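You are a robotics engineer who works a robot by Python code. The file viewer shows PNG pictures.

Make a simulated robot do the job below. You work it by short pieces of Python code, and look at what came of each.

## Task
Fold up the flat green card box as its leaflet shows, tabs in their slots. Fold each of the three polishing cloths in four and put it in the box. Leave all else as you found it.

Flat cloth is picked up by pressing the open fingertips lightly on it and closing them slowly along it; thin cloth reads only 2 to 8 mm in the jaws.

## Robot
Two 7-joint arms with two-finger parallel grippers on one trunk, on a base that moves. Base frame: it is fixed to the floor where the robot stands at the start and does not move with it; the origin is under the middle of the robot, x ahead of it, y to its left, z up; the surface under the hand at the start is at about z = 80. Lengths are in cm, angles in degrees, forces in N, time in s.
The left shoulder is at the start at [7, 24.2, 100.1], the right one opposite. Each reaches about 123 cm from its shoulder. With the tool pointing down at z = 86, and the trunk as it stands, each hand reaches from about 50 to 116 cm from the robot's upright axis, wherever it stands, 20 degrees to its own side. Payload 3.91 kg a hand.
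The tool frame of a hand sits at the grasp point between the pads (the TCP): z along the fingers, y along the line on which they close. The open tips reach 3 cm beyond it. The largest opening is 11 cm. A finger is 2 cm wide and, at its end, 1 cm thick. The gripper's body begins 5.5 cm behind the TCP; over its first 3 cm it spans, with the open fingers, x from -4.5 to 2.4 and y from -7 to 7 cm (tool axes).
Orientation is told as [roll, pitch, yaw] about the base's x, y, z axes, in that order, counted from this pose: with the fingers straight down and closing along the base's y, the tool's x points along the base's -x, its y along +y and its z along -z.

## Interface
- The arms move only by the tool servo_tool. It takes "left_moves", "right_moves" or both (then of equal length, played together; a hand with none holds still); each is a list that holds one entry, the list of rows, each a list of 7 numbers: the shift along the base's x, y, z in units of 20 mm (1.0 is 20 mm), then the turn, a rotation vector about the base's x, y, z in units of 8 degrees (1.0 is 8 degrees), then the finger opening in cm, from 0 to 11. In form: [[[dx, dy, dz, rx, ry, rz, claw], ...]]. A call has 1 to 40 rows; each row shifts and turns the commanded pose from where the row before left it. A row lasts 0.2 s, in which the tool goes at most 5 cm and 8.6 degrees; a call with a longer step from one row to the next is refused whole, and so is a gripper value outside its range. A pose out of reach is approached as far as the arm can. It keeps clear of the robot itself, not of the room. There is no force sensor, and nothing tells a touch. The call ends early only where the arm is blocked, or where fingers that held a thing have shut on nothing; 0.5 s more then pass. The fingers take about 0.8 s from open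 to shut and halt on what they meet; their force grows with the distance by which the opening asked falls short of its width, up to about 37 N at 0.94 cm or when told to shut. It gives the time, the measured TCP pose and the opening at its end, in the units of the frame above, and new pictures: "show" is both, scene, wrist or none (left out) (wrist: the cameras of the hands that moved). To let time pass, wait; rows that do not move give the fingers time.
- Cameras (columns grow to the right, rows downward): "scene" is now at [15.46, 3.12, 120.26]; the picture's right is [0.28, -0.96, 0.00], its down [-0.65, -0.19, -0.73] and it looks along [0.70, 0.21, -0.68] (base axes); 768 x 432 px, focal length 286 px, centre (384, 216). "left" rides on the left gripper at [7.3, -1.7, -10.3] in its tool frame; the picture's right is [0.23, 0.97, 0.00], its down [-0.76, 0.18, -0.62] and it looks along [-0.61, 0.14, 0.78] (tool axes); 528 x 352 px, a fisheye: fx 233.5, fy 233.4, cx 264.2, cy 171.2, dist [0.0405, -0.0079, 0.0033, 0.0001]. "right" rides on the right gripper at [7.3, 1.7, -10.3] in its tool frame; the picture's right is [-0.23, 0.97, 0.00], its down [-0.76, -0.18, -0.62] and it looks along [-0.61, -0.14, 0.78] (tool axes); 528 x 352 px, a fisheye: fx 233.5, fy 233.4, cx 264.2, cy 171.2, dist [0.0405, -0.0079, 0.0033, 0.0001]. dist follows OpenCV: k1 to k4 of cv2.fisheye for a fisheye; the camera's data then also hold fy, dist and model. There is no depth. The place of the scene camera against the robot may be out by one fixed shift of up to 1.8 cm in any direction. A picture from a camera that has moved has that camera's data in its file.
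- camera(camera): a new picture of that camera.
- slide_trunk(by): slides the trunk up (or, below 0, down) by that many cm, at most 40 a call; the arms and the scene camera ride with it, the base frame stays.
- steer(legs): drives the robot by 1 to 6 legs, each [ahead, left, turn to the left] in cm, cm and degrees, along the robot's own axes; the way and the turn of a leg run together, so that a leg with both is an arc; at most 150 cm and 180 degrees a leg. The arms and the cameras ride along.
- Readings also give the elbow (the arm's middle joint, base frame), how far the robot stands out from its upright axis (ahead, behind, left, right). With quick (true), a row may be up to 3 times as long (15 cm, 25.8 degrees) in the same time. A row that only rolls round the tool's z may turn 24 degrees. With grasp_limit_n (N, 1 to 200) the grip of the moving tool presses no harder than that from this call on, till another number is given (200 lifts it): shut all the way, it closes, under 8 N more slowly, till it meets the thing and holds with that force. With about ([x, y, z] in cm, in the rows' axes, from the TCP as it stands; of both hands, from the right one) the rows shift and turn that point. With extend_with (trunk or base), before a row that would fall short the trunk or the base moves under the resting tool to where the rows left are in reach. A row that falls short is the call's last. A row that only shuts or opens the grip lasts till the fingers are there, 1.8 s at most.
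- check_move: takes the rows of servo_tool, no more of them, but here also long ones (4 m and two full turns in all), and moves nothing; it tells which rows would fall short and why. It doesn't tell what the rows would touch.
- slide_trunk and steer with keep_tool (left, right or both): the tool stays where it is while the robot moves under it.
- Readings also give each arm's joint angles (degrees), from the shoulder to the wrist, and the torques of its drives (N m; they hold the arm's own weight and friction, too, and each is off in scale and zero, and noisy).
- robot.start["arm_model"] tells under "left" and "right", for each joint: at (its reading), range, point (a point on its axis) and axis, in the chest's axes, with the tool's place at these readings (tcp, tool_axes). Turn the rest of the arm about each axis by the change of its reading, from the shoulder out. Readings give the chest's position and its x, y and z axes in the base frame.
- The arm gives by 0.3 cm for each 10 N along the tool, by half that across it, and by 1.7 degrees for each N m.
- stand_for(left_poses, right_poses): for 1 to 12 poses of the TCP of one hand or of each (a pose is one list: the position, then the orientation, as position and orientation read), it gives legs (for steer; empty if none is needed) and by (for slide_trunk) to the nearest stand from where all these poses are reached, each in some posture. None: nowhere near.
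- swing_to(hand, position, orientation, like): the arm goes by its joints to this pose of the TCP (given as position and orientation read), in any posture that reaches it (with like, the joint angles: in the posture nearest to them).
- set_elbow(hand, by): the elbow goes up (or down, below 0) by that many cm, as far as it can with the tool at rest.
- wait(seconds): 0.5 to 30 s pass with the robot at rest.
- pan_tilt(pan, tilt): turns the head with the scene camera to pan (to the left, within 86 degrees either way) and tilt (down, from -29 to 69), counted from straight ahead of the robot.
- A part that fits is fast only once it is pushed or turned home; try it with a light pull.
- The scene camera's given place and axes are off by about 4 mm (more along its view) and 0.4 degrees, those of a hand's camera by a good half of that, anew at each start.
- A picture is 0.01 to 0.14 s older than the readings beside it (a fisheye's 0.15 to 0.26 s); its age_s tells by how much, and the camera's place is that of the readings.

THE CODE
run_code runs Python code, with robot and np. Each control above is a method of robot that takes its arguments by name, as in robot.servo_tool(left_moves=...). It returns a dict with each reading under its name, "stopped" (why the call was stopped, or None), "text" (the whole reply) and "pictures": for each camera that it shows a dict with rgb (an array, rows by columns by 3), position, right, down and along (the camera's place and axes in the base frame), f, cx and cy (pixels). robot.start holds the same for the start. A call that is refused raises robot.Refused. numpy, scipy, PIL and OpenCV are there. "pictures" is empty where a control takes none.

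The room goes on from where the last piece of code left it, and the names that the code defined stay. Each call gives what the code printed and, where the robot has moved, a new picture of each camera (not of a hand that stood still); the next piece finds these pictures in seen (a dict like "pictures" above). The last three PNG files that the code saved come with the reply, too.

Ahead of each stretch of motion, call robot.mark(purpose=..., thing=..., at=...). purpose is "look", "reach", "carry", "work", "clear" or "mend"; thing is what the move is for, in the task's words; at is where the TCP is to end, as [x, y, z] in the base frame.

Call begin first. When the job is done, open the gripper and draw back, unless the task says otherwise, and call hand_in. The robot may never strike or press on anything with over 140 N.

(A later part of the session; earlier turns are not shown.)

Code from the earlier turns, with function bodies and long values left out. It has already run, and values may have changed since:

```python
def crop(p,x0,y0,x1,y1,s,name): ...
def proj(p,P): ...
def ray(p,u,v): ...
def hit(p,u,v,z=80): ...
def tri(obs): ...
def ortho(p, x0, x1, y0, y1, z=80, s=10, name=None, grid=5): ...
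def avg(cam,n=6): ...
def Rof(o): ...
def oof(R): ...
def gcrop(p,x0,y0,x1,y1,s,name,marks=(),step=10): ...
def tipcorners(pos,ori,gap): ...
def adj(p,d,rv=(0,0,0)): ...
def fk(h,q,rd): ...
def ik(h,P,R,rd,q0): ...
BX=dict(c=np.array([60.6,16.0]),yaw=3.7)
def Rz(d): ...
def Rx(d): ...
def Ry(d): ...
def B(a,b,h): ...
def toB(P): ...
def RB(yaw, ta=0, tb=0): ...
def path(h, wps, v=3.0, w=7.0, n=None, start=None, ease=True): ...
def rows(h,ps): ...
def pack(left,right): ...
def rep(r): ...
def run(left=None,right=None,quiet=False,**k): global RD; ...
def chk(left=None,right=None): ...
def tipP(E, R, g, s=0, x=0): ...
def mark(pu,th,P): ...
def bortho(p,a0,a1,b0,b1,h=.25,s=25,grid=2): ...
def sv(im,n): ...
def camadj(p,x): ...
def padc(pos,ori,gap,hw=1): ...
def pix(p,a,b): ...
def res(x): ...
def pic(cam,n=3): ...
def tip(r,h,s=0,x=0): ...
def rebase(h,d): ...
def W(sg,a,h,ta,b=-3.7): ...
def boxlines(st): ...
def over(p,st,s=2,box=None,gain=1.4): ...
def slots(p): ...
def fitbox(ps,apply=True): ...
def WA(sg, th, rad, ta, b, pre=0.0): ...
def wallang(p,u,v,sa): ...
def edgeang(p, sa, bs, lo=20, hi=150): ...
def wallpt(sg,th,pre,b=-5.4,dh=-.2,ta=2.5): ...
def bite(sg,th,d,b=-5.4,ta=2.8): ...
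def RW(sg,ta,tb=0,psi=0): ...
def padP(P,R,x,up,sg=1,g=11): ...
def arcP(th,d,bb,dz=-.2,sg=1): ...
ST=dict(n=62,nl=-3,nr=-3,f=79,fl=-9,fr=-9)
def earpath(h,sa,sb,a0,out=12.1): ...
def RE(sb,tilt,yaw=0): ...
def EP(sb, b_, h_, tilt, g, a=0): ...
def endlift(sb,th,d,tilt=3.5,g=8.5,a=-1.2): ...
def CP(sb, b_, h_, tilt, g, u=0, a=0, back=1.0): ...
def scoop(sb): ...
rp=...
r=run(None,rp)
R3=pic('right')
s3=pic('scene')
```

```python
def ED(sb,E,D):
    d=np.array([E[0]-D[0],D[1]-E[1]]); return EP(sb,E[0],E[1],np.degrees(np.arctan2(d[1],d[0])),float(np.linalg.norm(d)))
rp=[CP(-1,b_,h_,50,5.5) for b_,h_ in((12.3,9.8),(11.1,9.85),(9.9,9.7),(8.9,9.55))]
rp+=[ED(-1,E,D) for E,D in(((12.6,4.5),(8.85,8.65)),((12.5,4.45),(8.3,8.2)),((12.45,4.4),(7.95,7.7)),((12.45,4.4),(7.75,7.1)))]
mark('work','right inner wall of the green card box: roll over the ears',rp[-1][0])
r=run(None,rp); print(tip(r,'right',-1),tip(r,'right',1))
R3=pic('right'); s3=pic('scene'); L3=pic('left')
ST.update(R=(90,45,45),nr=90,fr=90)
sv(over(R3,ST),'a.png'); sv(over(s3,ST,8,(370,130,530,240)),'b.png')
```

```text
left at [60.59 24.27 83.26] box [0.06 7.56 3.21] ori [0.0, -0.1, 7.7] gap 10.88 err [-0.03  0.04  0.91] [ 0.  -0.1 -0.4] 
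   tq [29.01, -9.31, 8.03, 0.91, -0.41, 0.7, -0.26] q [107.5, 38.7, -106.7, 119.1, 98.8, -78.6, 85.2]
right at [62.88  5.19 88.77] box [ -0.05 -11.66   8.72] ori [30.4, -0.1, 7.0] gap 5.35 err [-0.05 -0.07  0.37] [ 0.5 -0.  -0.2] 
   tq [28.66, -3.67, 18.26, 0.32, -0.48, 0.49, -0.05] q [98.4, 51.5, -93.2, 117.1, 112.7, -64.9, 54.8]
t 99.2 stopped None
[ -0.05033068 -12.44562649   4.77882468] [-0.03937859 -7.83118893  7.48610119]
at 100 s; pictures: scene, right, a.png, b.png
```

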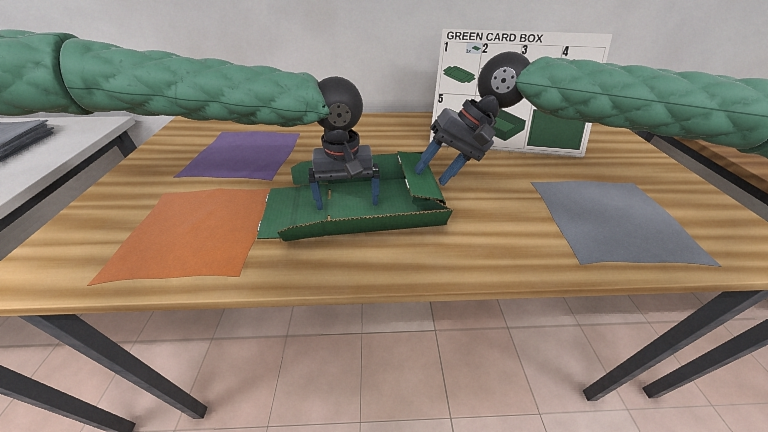

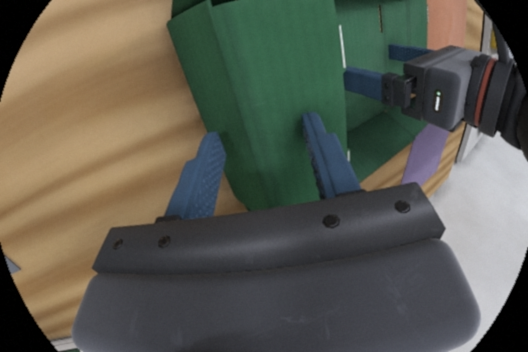

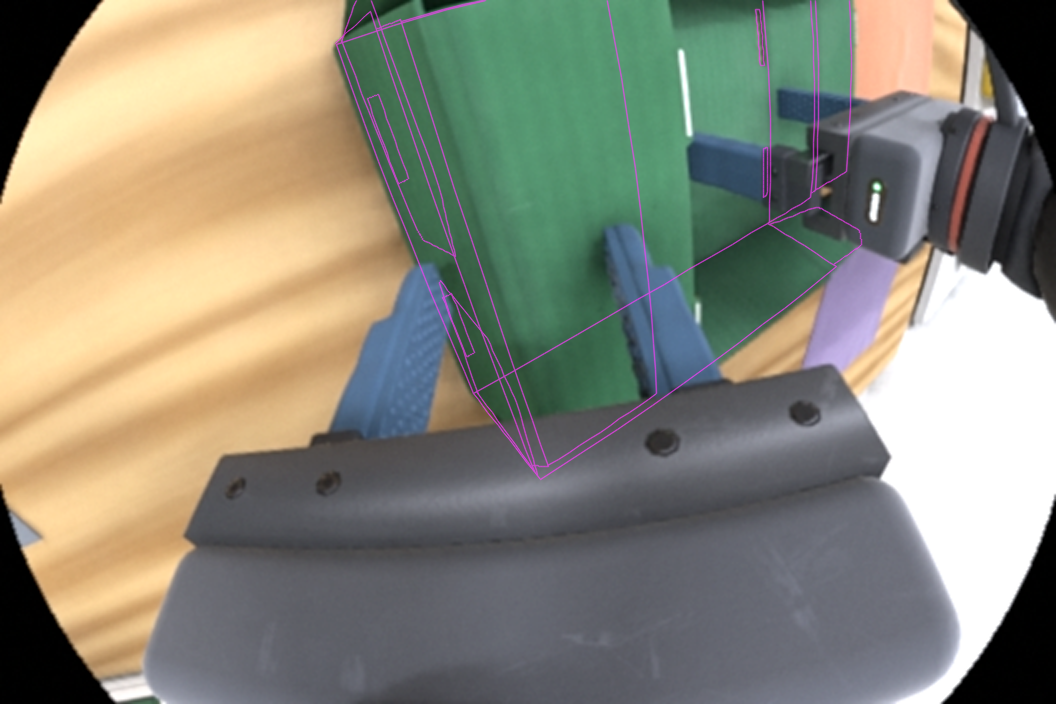

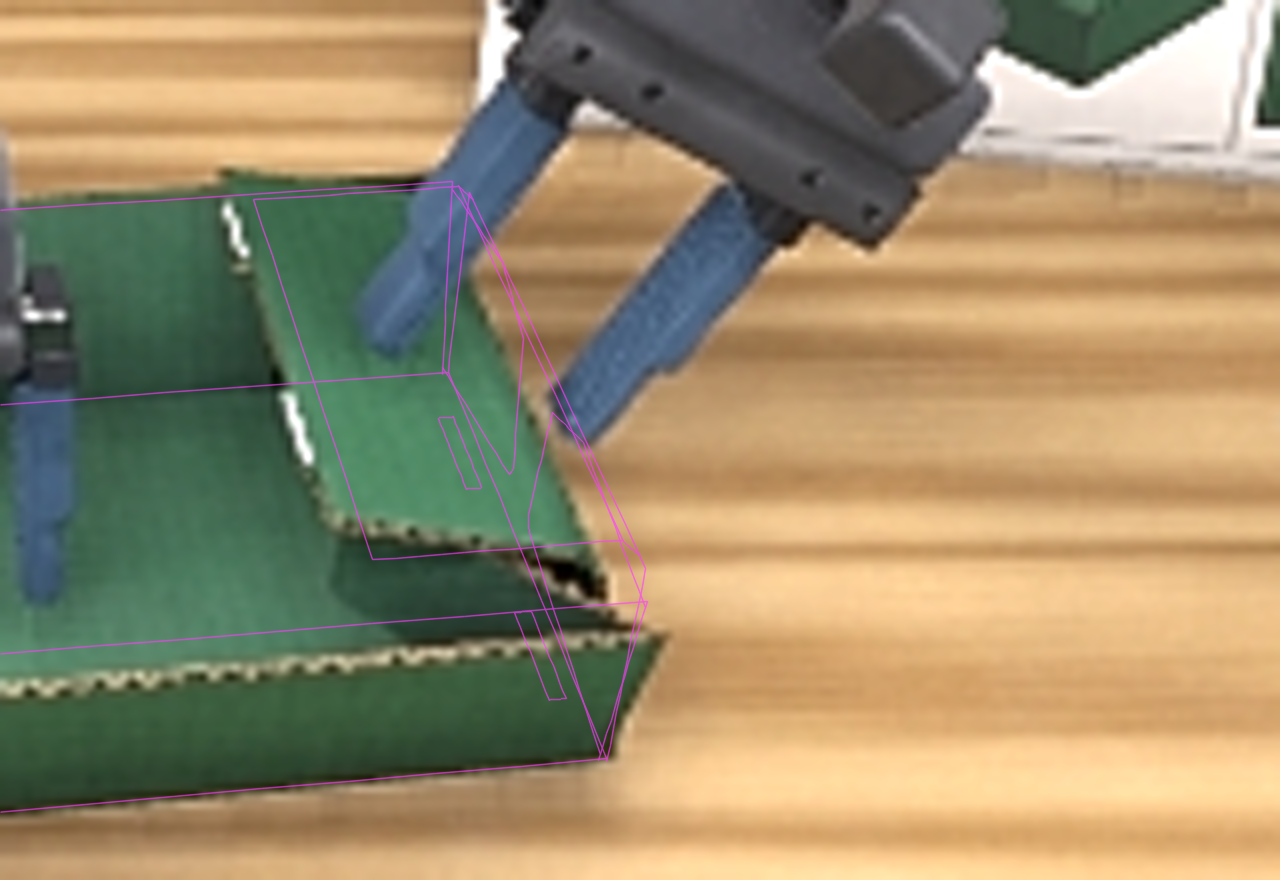

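```python
st=dict(ST,R=(98,40,36),nr=130,n=72,fr=120,f=76)
sv(over(R3,st),'a.png'); sv(over(s3,st,8,(370,130,530,240)),'b.png'); 
a=gcrop(dict(s3,rgb=np.clip(s3['rgb']*2.2,0,255).astype(np.uint8)),385,140,465,230,10,None); b=gcrop(dict(L3,rgb=np.clip(L3['rgb']*2.2,0,255).astype(np.uint8)),0,40,110,220,5,None); sv(np.hstack([a,b]),'c.png')
```

```text
at 100 s; pictures: a.png, b.png, c.png
```

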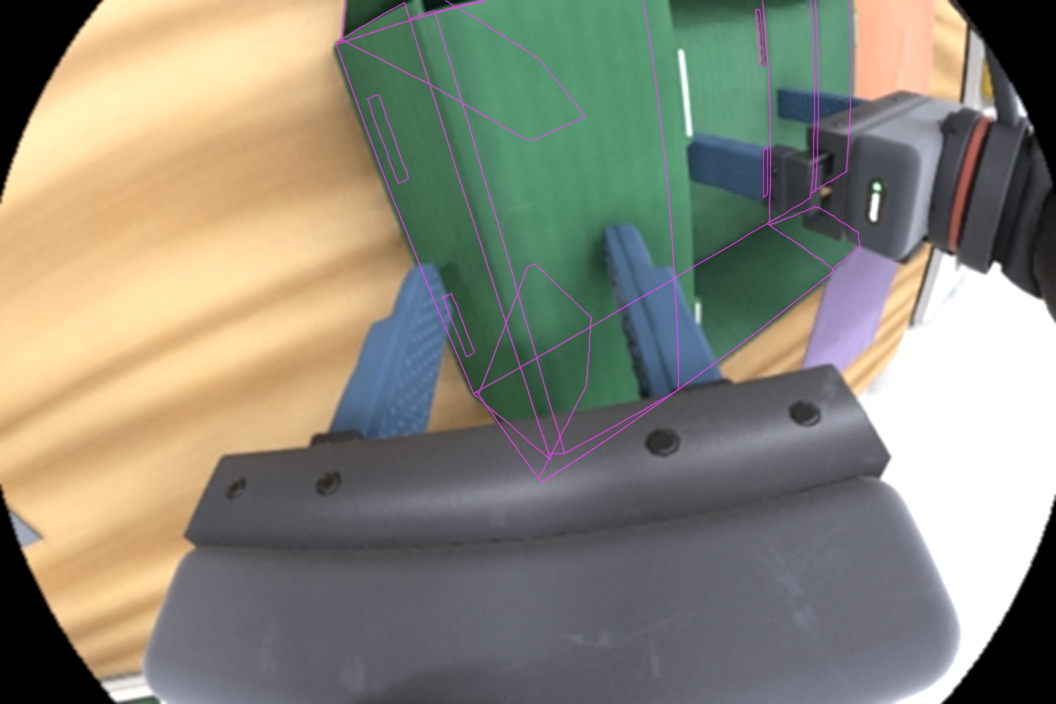

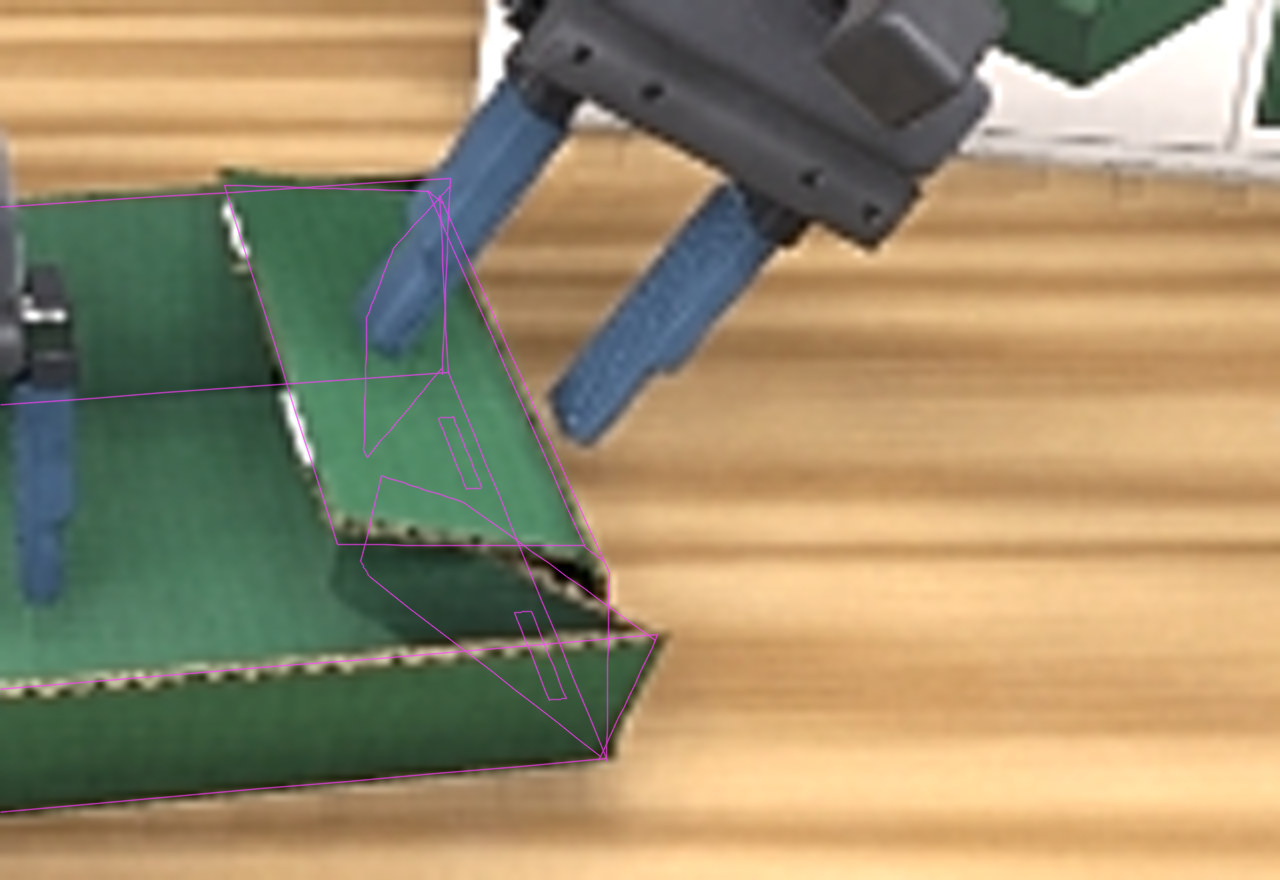

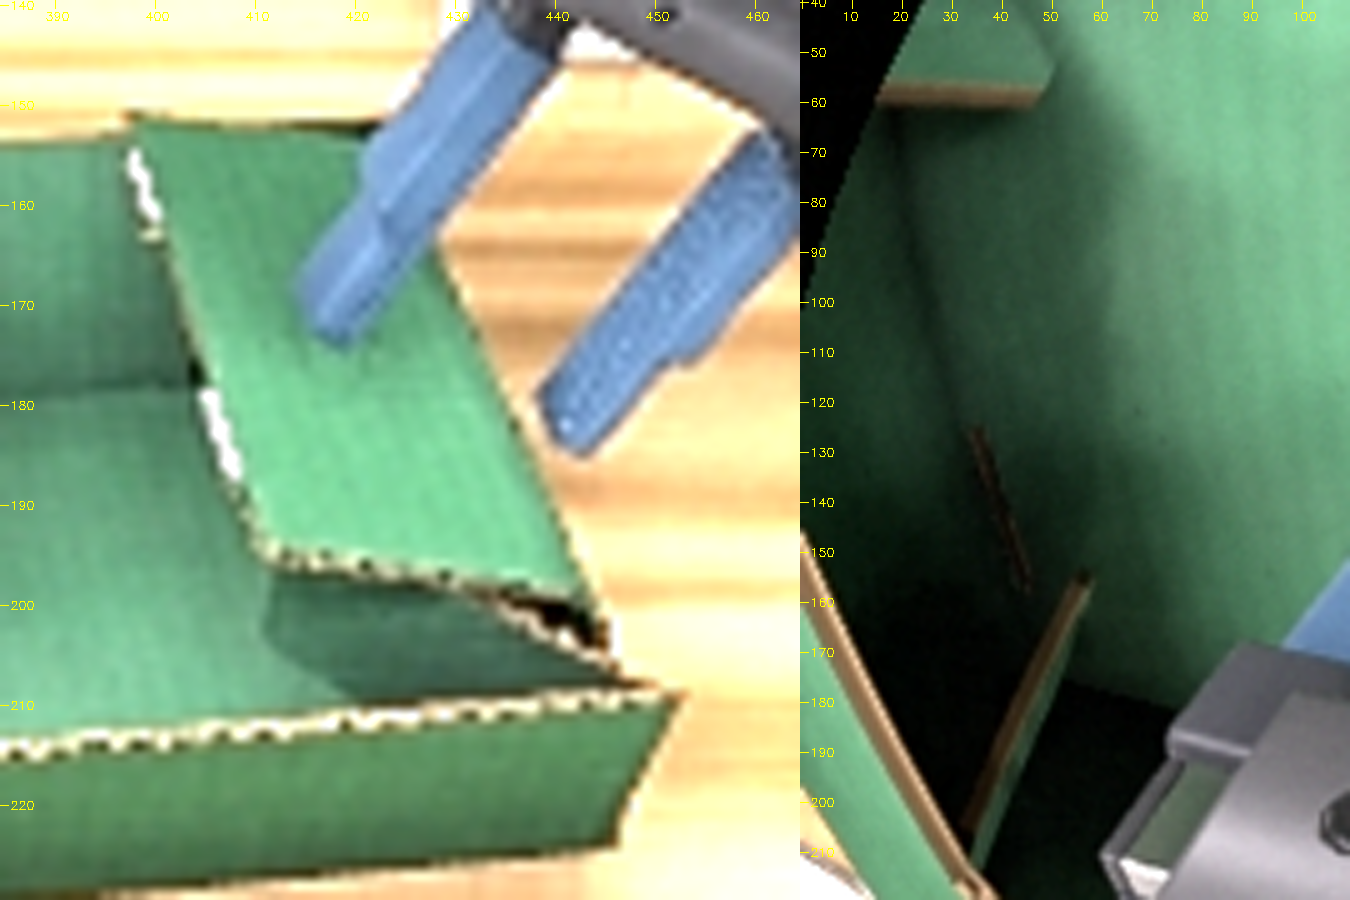

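```python
rp=[ED(-1,E,D) for E,D in(((12.55,4.9),(8.15,8.0)),((12.7,5.1),(8.7,8.5)),((12.85,5.2),(9.4,8.8)),((12.95,5.2),(10.05,8.8)))]
mark('mend','right end wall of the green card box: ease back so the ears return',rp[-1][0])
r=run(None,rp); print(tip(r,'right',-1),tip(r,'right',1))
R3=pic('right'); s3=pic('scene'); L3=pic('left')
st=dict(ST,R=(84,33,33),nr=92,n=72,fr=92,f=73)
sv(over(R3,st),'a.png'); sv(over(s3,st,8,(370,130,530,240)),'b.png'); 
def bright(p,k=2.2): return dict(p,rgb=np.clip(p['rgb']*k,0,255).astype(np.uint8))
a=gcrop(bright(s3),385,140,465,230,10,None); b=gcrop(bright(L3),0,40,110,220,5,None); sv(np.hstack([a,b]),'c.png')
```

```text
left at [60.59 24.27 83.26] box [0.06 7.56 3.21] ori [0.0, -0.1, 7.7] gap 10.88 err [-0.03  0.04  0.91] [ 0.  -0.1 -0.4] 
   tq [29.04, -9.7, 8.38, 0.32, -0.32, 0.56, -0.15] q [107.5, 38.8, -106.7, 119.2, 98.8, -78.6, 85.2]
right at [63.09  2.97 89.05] box [ -0.12 -13.89   9.  ] ori [51.5, -0.2, 7.2] gap 4.62 err [-0.12 -0.06  0.12] [ 0.4 -0.2  0. ] 
   tq [31.4, -0.11, 22.23, -0.4, -0.08, 1.16, -0.17] q [88.6, 58.1, -86.2, 116.3, 127.3, -54.5, 39.3]
t 101.2 stopped None
[ -0.1114716  -12.97548917   5.32465364] [ -0.12436074 -10.09947274   8.9402813 ]
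at 101 s; pictures: scene, right, a.png, b.png, c.png
```

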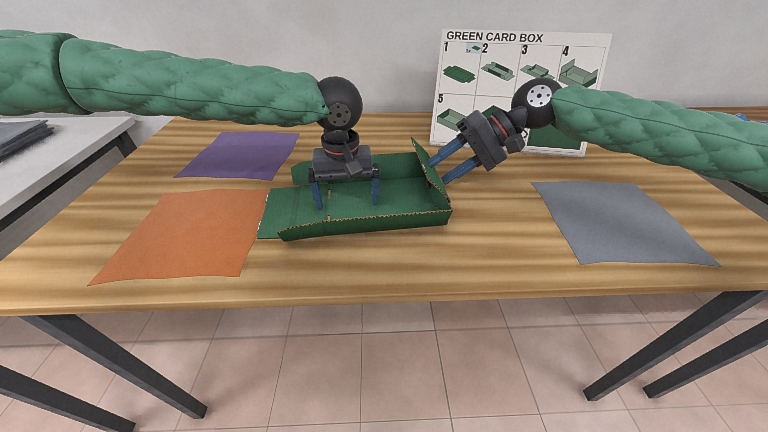

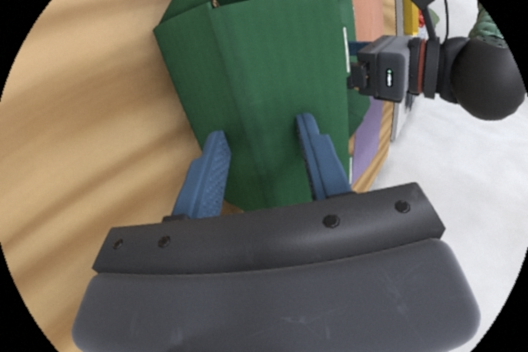

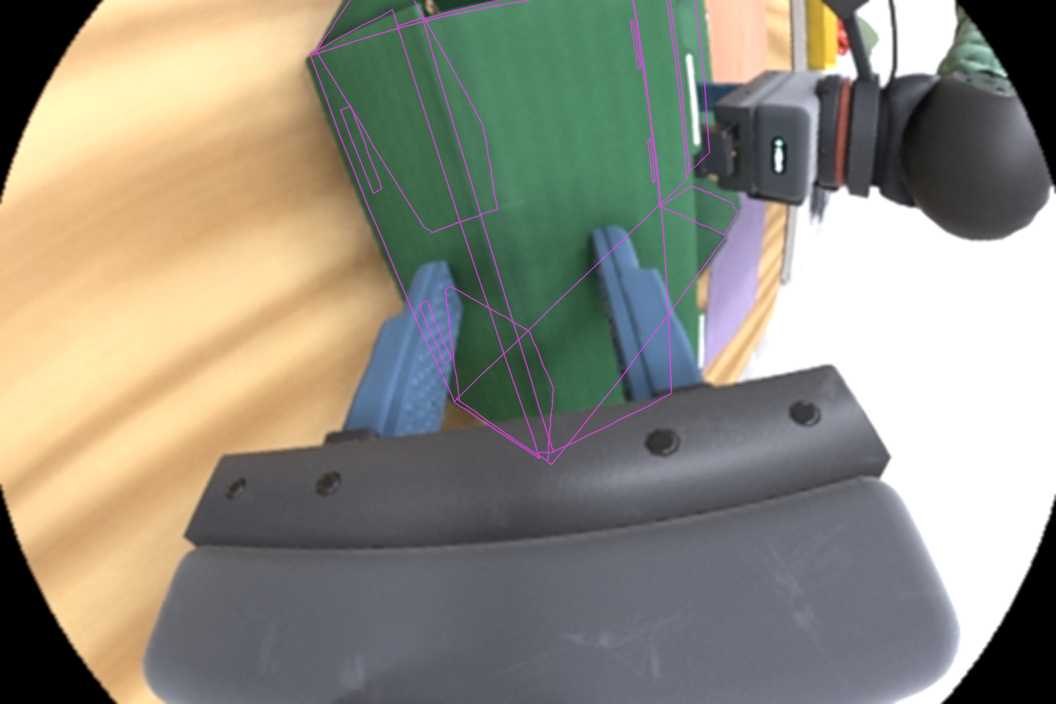

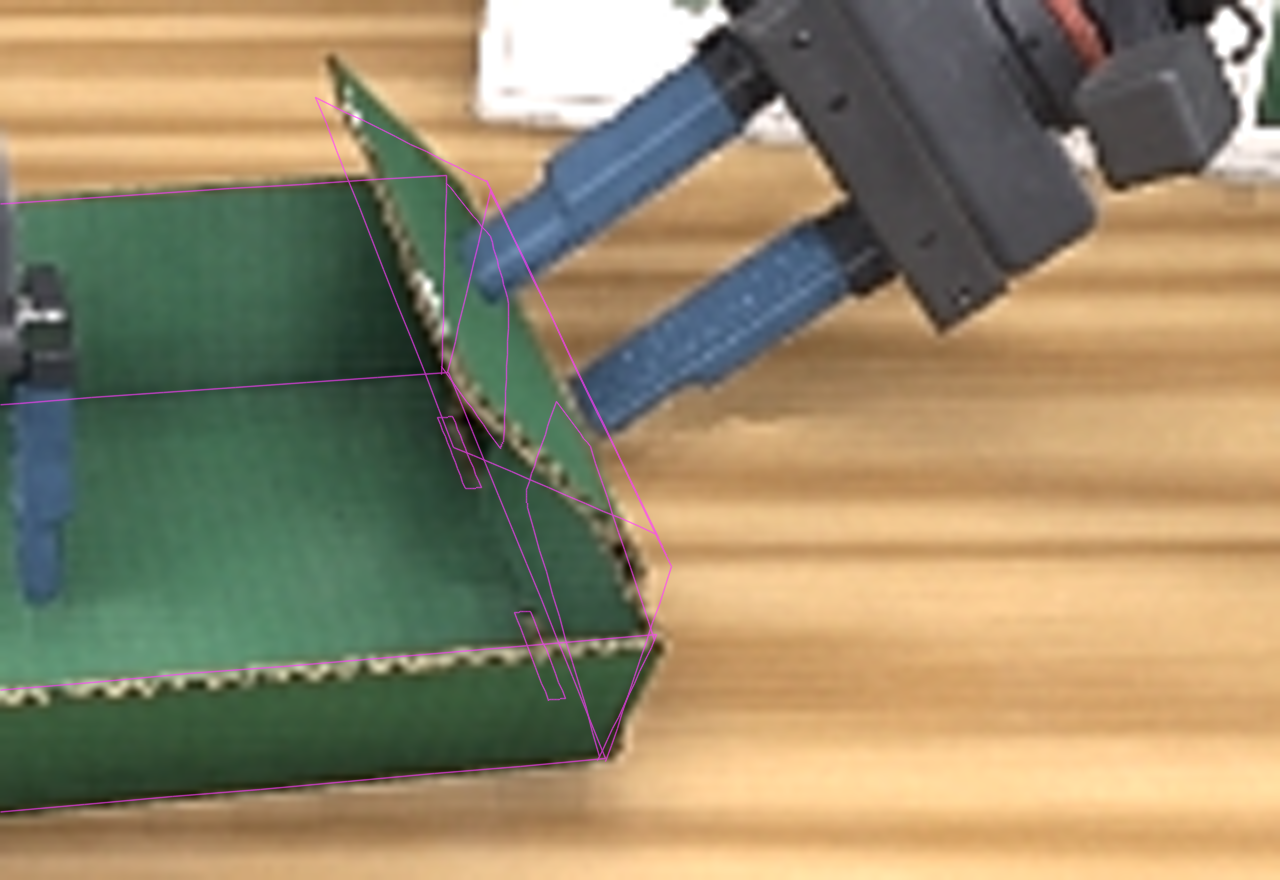

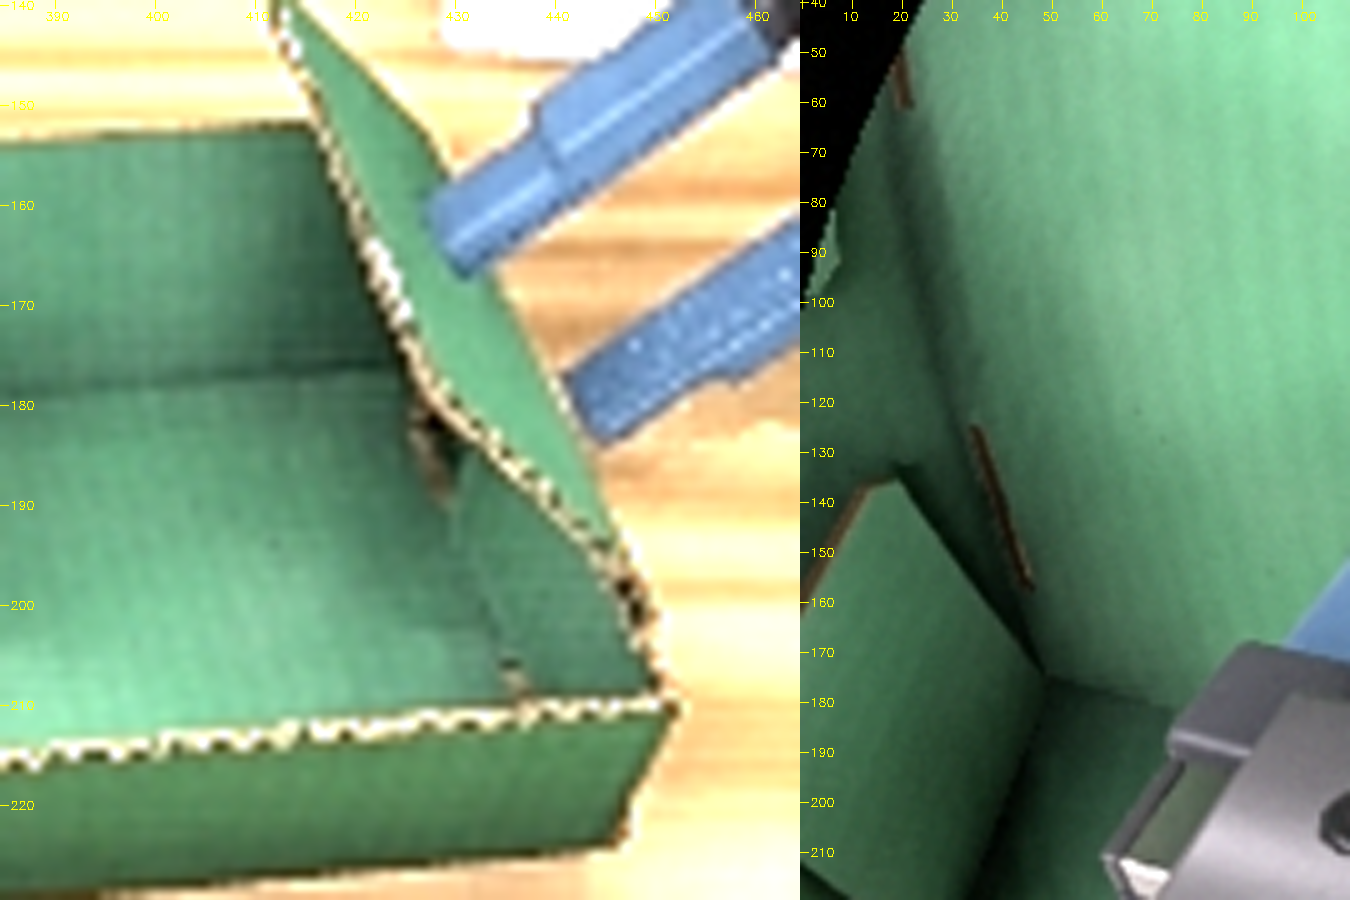

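```python
def ona(p,u,v,a):
    o=toB(p['position']); d=Rz(-BX['yaw'])@ray(p,u,v); return np.round(o+d*(a-o[0])/d[0],2)
def sp(x,y,x0=370,y0=130,s=8): return (x/s+x0-.5,y/s+y0-.5)
print('near tip',ona(s3,*sp(465,397),-8.25),'far tip',ona(s3,*sp(333,57),8.25),'P2 near',ona(s3,*sp(622,522),-8.3),'P2 far',ona(s3,*sp(460,186),8.3))
print('right cam P1',ona(R3,205,7,-8.7),ona(R3,209,7,-8.3),'tab',ona(R3,345,27,-6.1),ona(R3,348.5,72,-3.1), 'base corner',ona(R3,153,30,-8.75))
gcrop(bright(R3,1.8),140,0,260,100,10,'a.png')
```

```text
near tip [-8.25 -7.53 11.43] far tip [ 8.25 -7.83 11.26] P2 near [ -8.3  -11.68   7.56] P2 far [  8.3  -11.85   6.95]
right cam P1 [ -8.7  -10.61   4.28] [ -8.3  -13.37   7.93] tab [-6.1  -9.34 12.38] [-3.1  -7.35 11.57] base corner [ -8.75 -10.86  -2.93]
at 101 s; pictures: a.png
```

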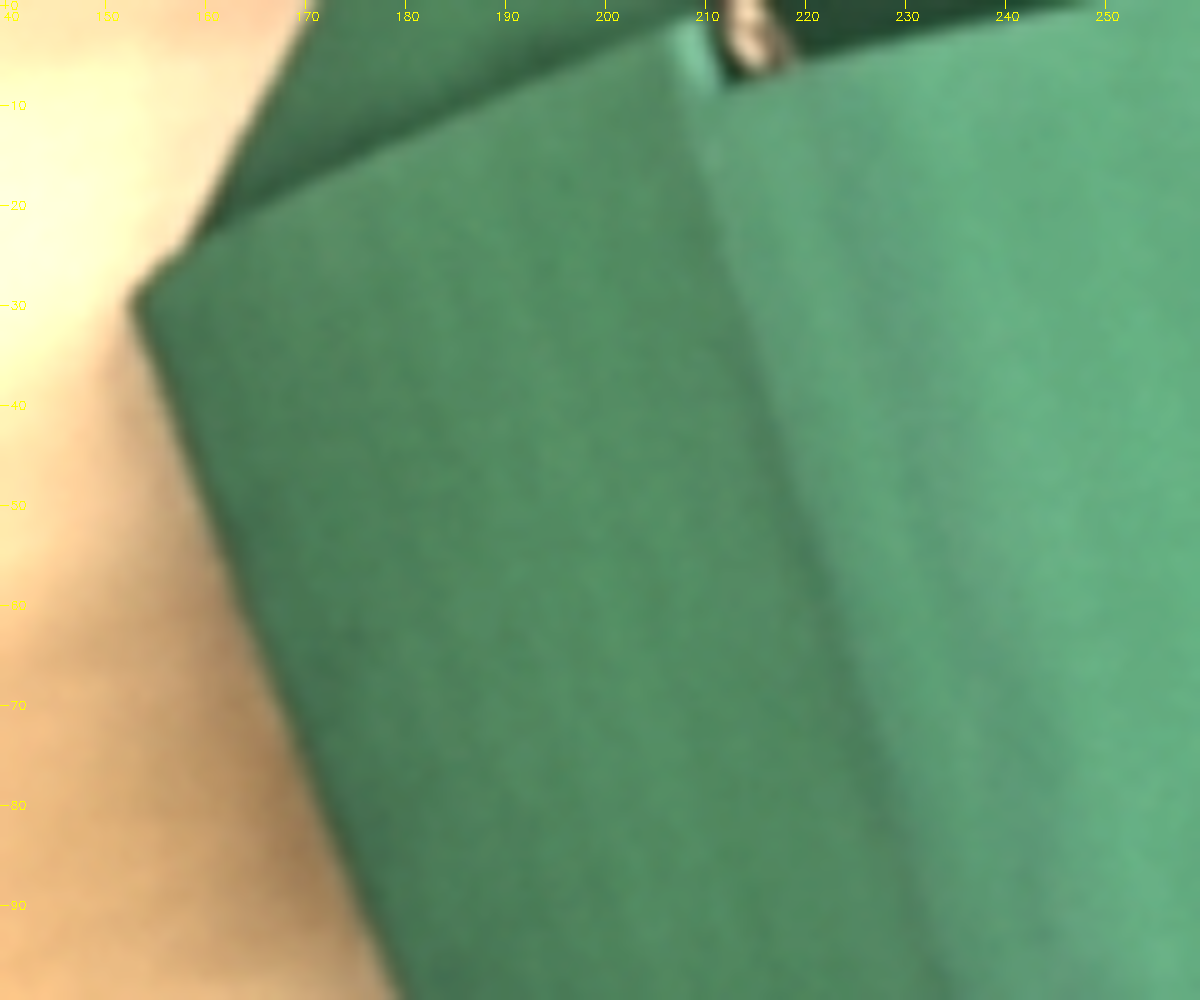

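```python
RM=RB(-90)
lp=path('left',[tipP(B(0,7.5,1.2),RB(-2),11),tipP(B(-.5,7.2,5.5),RB(-25),7),tipP(B(-4,6.3,7.8),RB(-58),5),tipP(B(-9.6,5,7.2),RM,5)],v=2.8,w=8.2)
mark('mend','near long wall of the green card box: stand it upright',lp[-1][0])
chk(lp,None); r=run(lp,None)
R3=pic('right'); s3=pic('scene'); L3=pic('left'); fitbox([L3,s3],False)
st=dict(ST,R=(88,23,23),nr=100,n=70,fr=95,f=72)
sv(over(L3,st),'a.png'); sv(over(s3,st,5,(245,120,525,250)),'b.png'); sv(over(R3,st),'c.png')
```

```text
every row is in reach
left at [51.28 20.58 90.34] box [-9.64  5.07 10.29] ori [-0.1, 0.0, -82.8] gap 4.95 err [-0.04  0.06  0.09] [-0.   0.1  0. ] 
   tq [38.93, -5.87, 15.87, -2.14, -0.23, -0.25, -0.37] q [107.7, 37.7, -95.9, 128.1, 103.6, -85.3, 6.4]
right at [63.15  2.91 88.99] box [ -0.07 -13.95   8.94] ori [51.5, -0.2, 7.1] gap 4.62 err [-0.06 -0.12  0.06] [ 0.4 -0.2 -0.1] 
   tq [31.4, 0.4, 20.37, -1.22, 0.03, 1.13, 0.02] q [88.6, 58.2, -86.2, 116.4, 127.2, -54.4, 39.4]
t 104.8 stopped None
slots [(np.float64(4.64), np.float64(12.45), np.float64(3.55)), (np.float64(-4.59), np.float64(12.47), np.float64(3.55))]
slots [(np.float64(4.56), np.float64(12.15), np.float64(3.5)), (np.float64(4.67), np.float64(-11.17), np.float64(3.15))]
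shift [ 0.    0.78 -0.13] res [-0.02 -0.07  0.04 -0.07  0.03  0.11 -0.05  0.16]
at 105 s; pictures: scene, left, a.png, b.png, c.png
```

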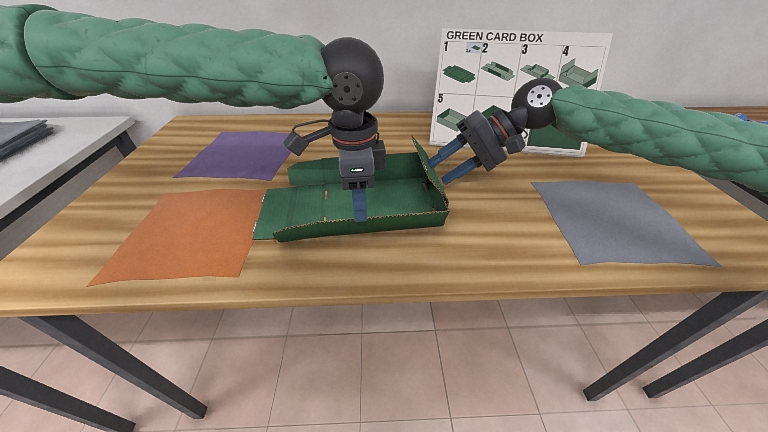

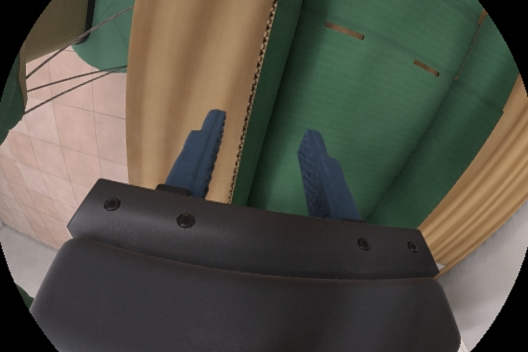

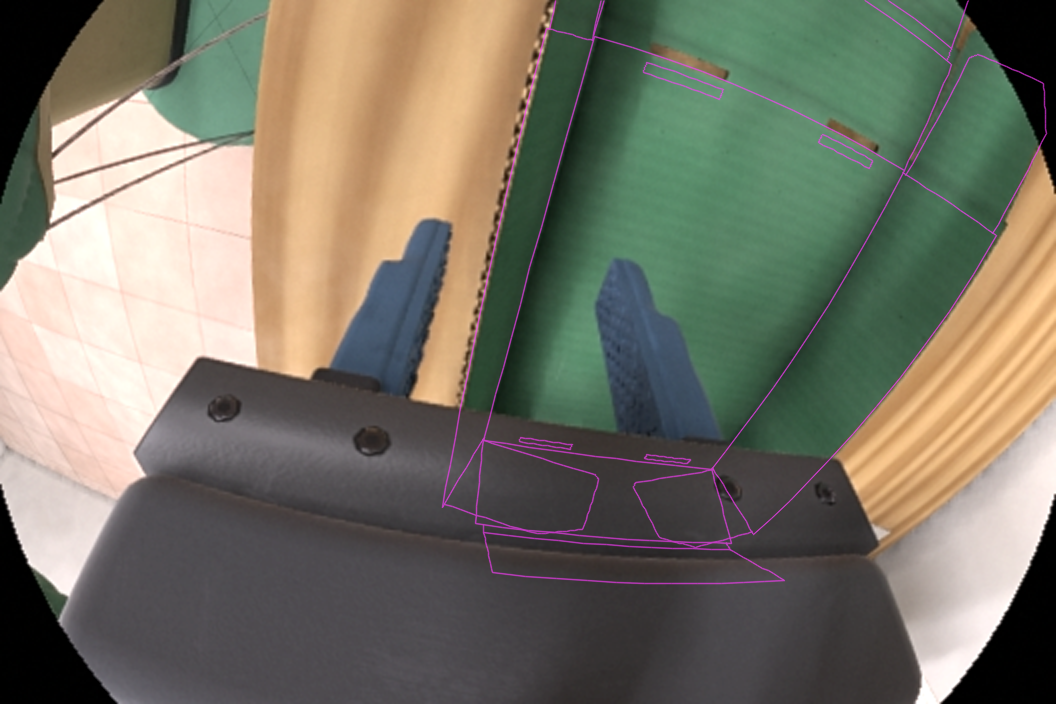

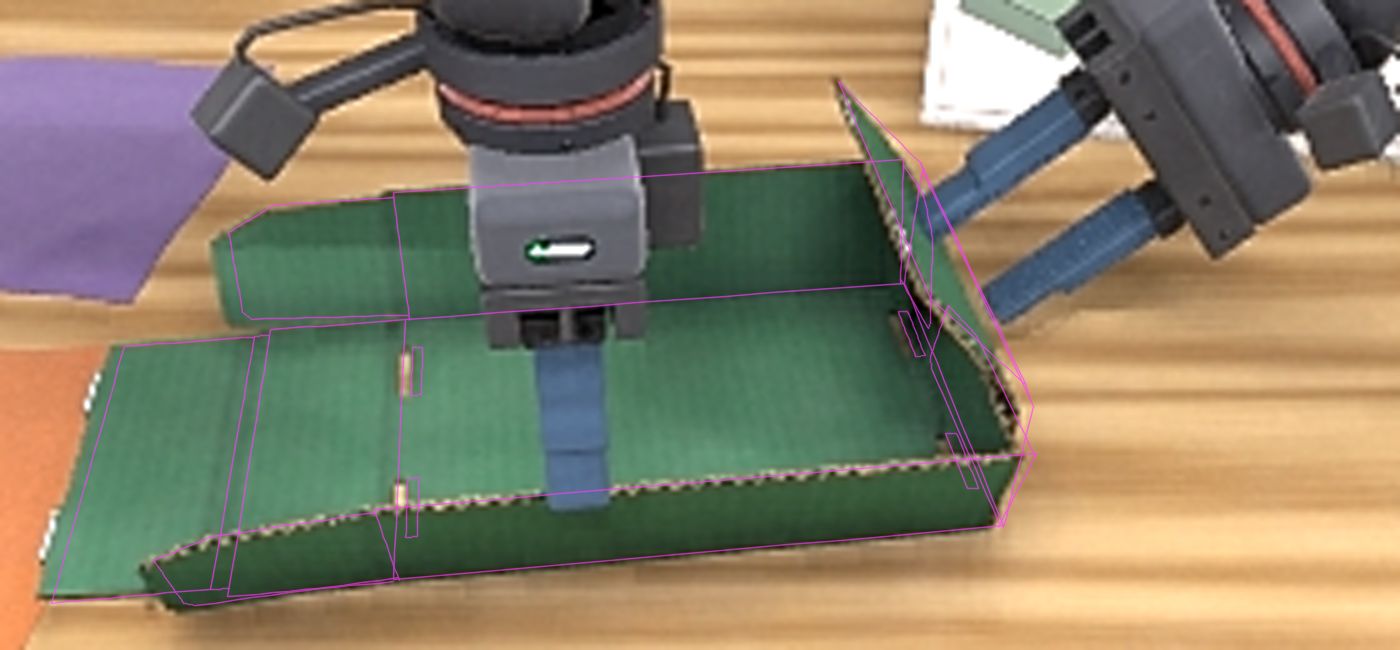

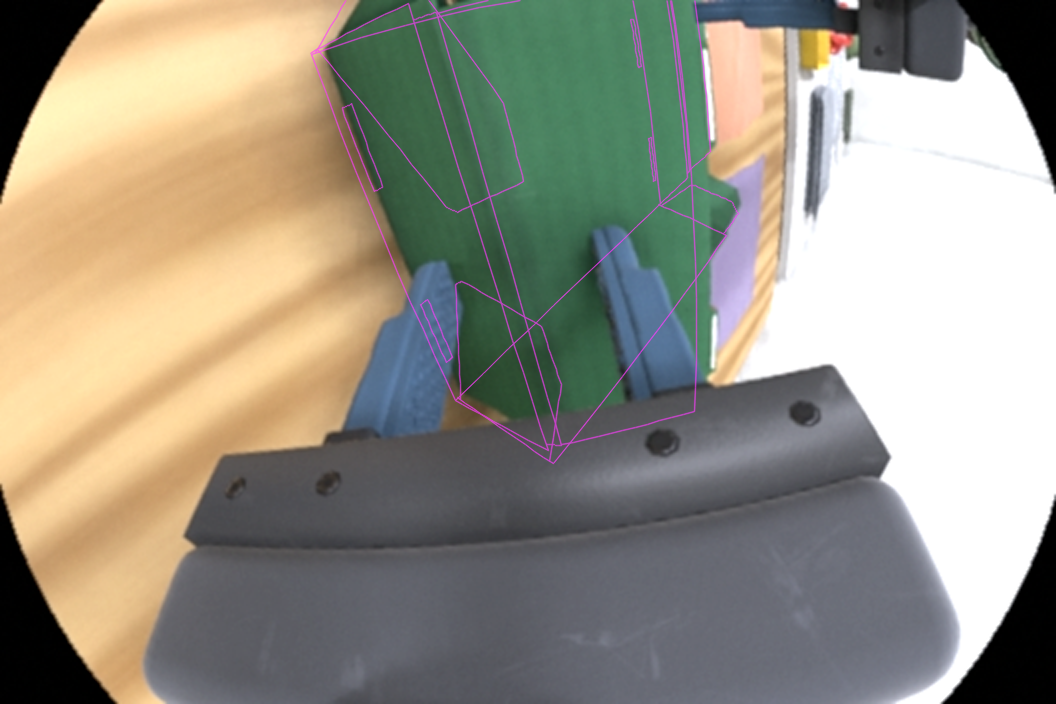

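```python
BX['c']=B(0,.8,0)[:2]; BX['yaw']-=.1
def LM(a,b_,h_,g): return tipP(B(a,b_,h_),RM,g)
lp=[LM(-9.6,4.2,5,5),LM(-9.6,4.2,2.6,4.6),LM(-9.45,4.2,1.2,3.2),LM(-9.1,4.2,.9,1.7),LM(-8.8,4.2,.9,.55),LM(-8.72,4.2,.9,.55),LM(-8.72,4.2,.9,.55),LM(-8.72,4.2,.9,.55),LM(-8.9,4.2,1.1,2.5),LM(-9.2,4.2,2.4,3.6)]
lp+=path('left',[LM(-9.2,4.2,6.2,4.2),LM(-6,4.2,8.2,4.6),LM(5,4.2,8.3,5),LM(9.6,4.2,7.2,5)],start=lp[-1],v=3.2,ease=False)
mark('mend','long walls of the green card box: stand them upright',lp[-1][0])
chk(lp,None); r=run(lp,None)
R3=pic('right'); s3=pic('scene'); L3=pic('left'); fitbox([L3,s3])
st=dict(ST,R=(84,25,25),nr=92,n=80,fr=90,f=72,fl=-2)
sv(over(L3,st),'a.png'); sv(over(s3,st,5,(245,120,525,250)),'b.png'); sv(over(R3,st),'c.png')
```

```text
every row is in reach
left at [70.37 22.96 90.33] box [ 9.59  4.25 10.28] ori [-0.3, 0.1, -82.8] gap 5.0 err [-0.01  0.05  0.08] [0.1 0.3 0. ] 
   tq [48.25, -3.82, 18.17, -1.55, -0.44, -0.22, -0.27] q [104.8, 34.9, -97.5, 104.7, 101.8, -87.8, -14.1]
right at [63.11  2.94 88.96] box [ -0.08 -14.72   8.91] ori [51.5, -0.2, 7.1] gap 4.62 err [-0.1  -0.09  0.03] [ 0.4 -0.2 -0.1] 
   tq [31.56, 1.18, 21.35, 0.34, 0.17, 1.01, 0.14] q [88.7, 58.3, -86.2, 116.5, 127.1, -54.3, 39.5]
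t 109.0 stopped None
slots []
slots [(np.float64(4.49), np.float64(-10.9), np.float64(3.4)), (np.float64(4.21), np.float64(12.41), np.float64(3.45))]
shift [-0.23  0.7   0.69] res [-0.    0.02  0.   -0.02]
{'c': array([61.05471982, 18.22082261]), 'yaw': np.float64(7.78286181010973)}
at 109 s; pictures: scene, left, a.png, b.png, c.png
```

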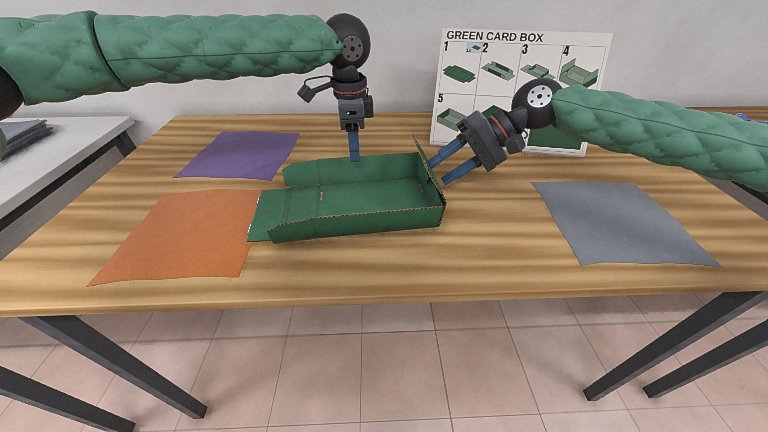

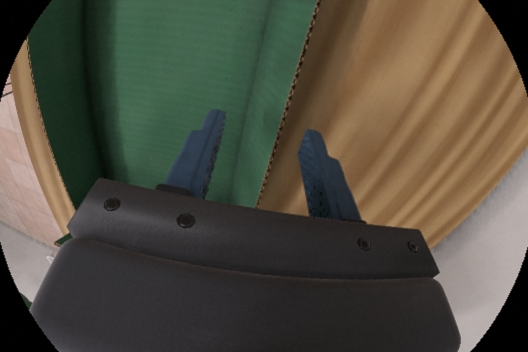

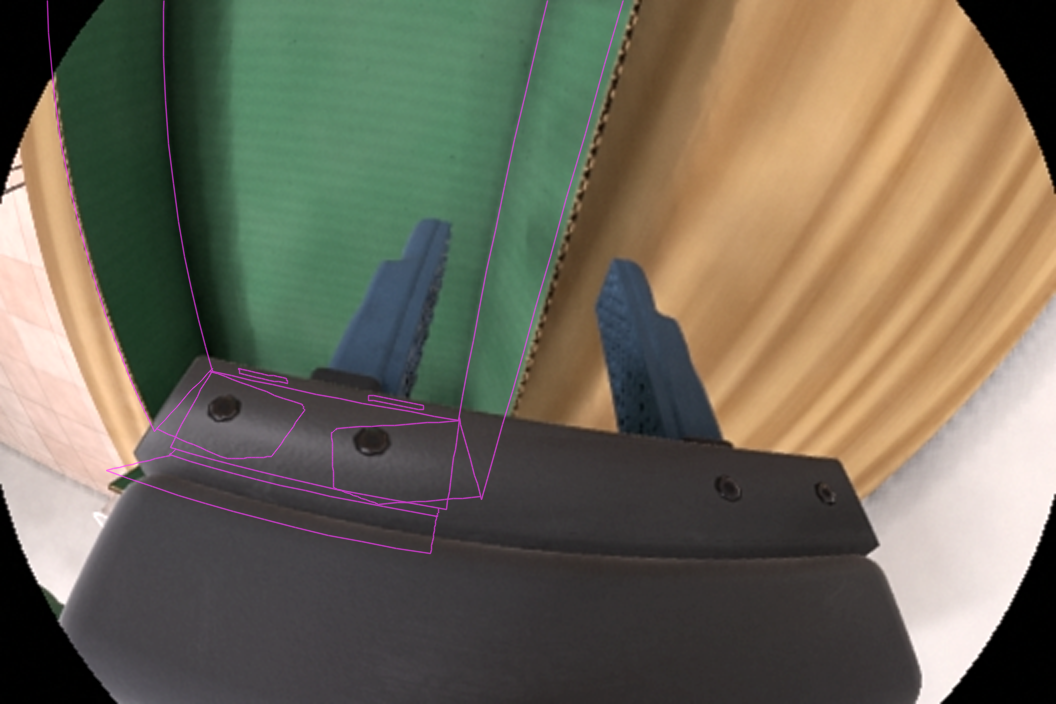

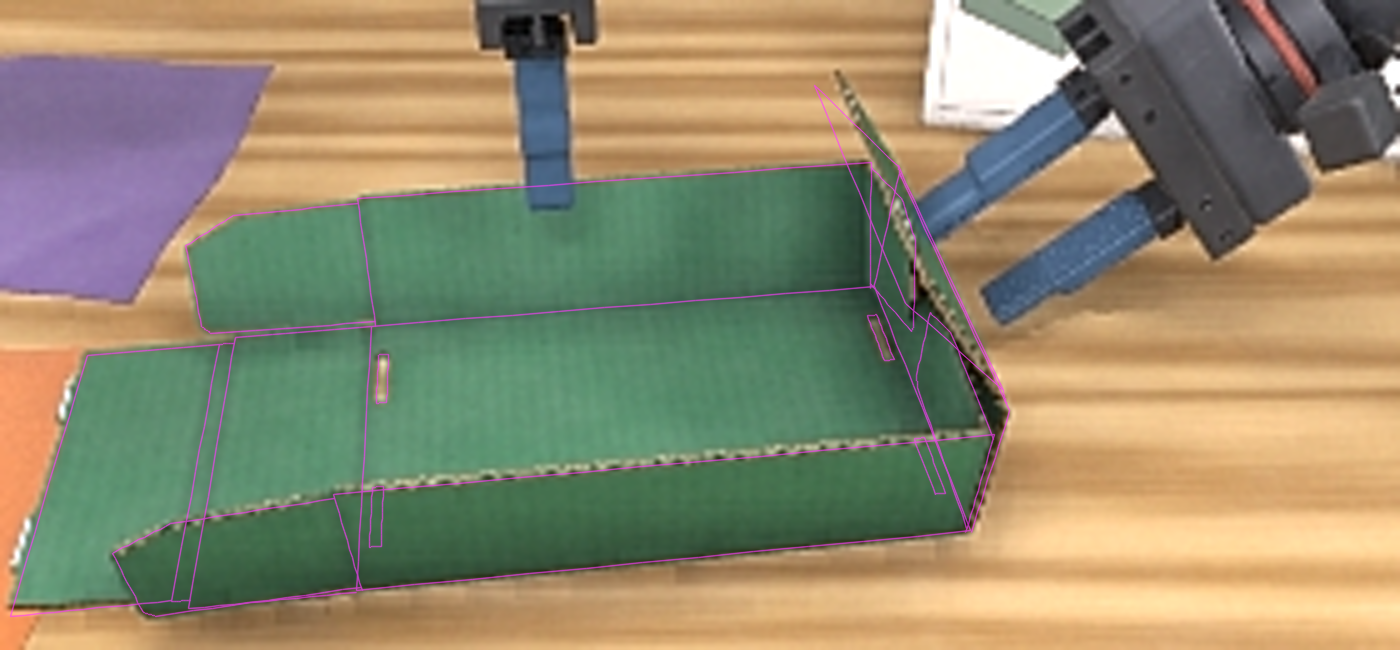

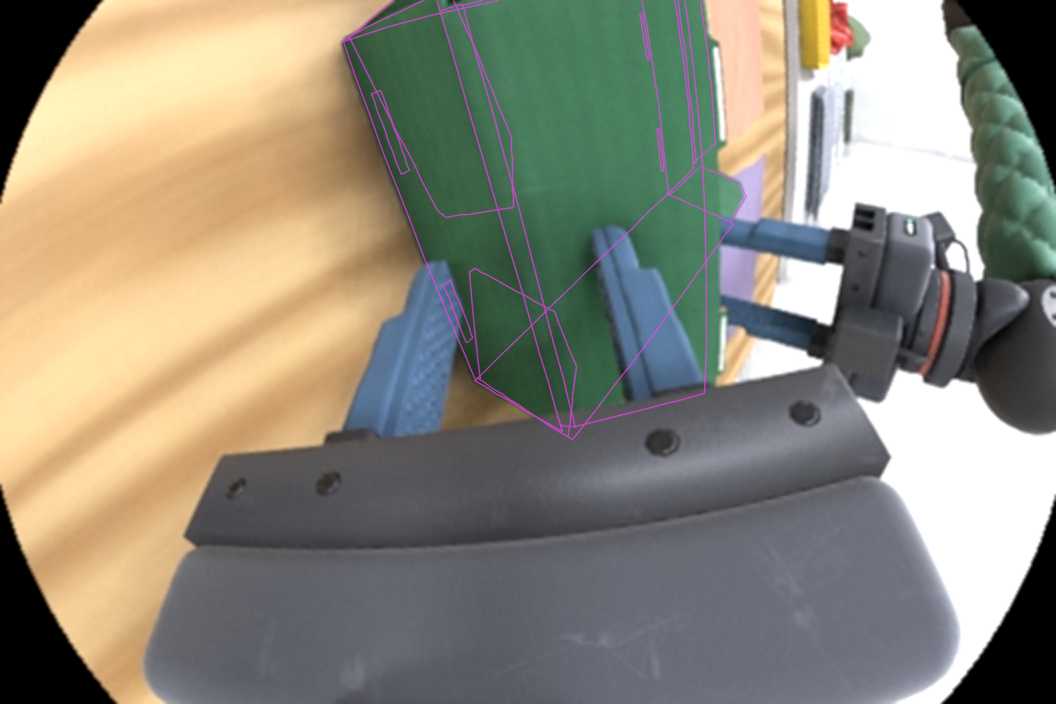

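```python
lp=[LM(9.7,3.6,5,5),LM(9.7,3.6,2.6,4.6),LM(9.5,3.6,1.3,3.2),LM(9.1,3.6,.9,1.7),LM(8.8,3.6,.8,.45),LM(8.7,3.6,.8,.45),LM(8.68,3.6,.7,.45),LM(8.68,3.6,.3,.45),LM(8.68,3.6,-.1,.45),LM(8.68,3.6,-.45,.45)]
mark('mend','far long wall of the green card box: hold it upright and the floor down',lp[-1][0])
r=run(lp,None); print(tip(r,'left'),tip(r,'right',-1),tip(r,'right',1))
R3=pic('right'); s3=pic('scene'); L3=pic('left'); fitbox([L3,s3],False)
st=dict(ST,R=(84,20,20),nr=92,n=81,fr=90,f=88,fl=-2)
sv(over(L3,st),'a.png'); sv(over(s3,st,5,(245,120,525,250)),'b.png'); sv(over(R3,st),'c.png')
```

```text
left at [69.14 23.05 83.26] box [8.66 3.69 3.21] ori [-0.2, -0.2, -82.9] gap 0.4 err [-0.03  0.09  0.66] [-0.2  0.2 -0.1] 
   tq [36.51, -6.1, 11.07, 0.66, -0.3, -0.05, -0.49] q [100.7, 35.7, -99.7, 107.4, 97.0, -83.7, -12.2]
right at [63.11  2.91 88.96] box [ -0.04 -15.45   8.91] ori [51.4, -0.2, 7.1] gap 4.6 err [-0.1  -0.12  0.03] [ 0.3 -0.2 -0.1] 
   tq [32.04, 0.52, 22.29, -0.95, 0.24, 1.21, -0.01] q [88.7, 58.2, -86.3, 116.5, 127.0, -54.3, 39.5]
t 111.2 stopped None
[8.65416914 3.67944425 0.21003655] [-1.33841059e-02 -1.45386886e+01  5.24088648e+00] [ 8.27046691e-03 -1.16688967e+01  8.83585875e+00]
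slots []
slots [(np.float64(4.55), np.float64(12.4), np.float64(3.55)), (np.float64(4.37), np.float64(-10.9), np.float64(3.3))]
shift [-0.12  0.79 -0.44] res [-0.   -0.02  0.    0.02]
at 111 s; pictures: scene, left, a.png, b.png, c.png
```

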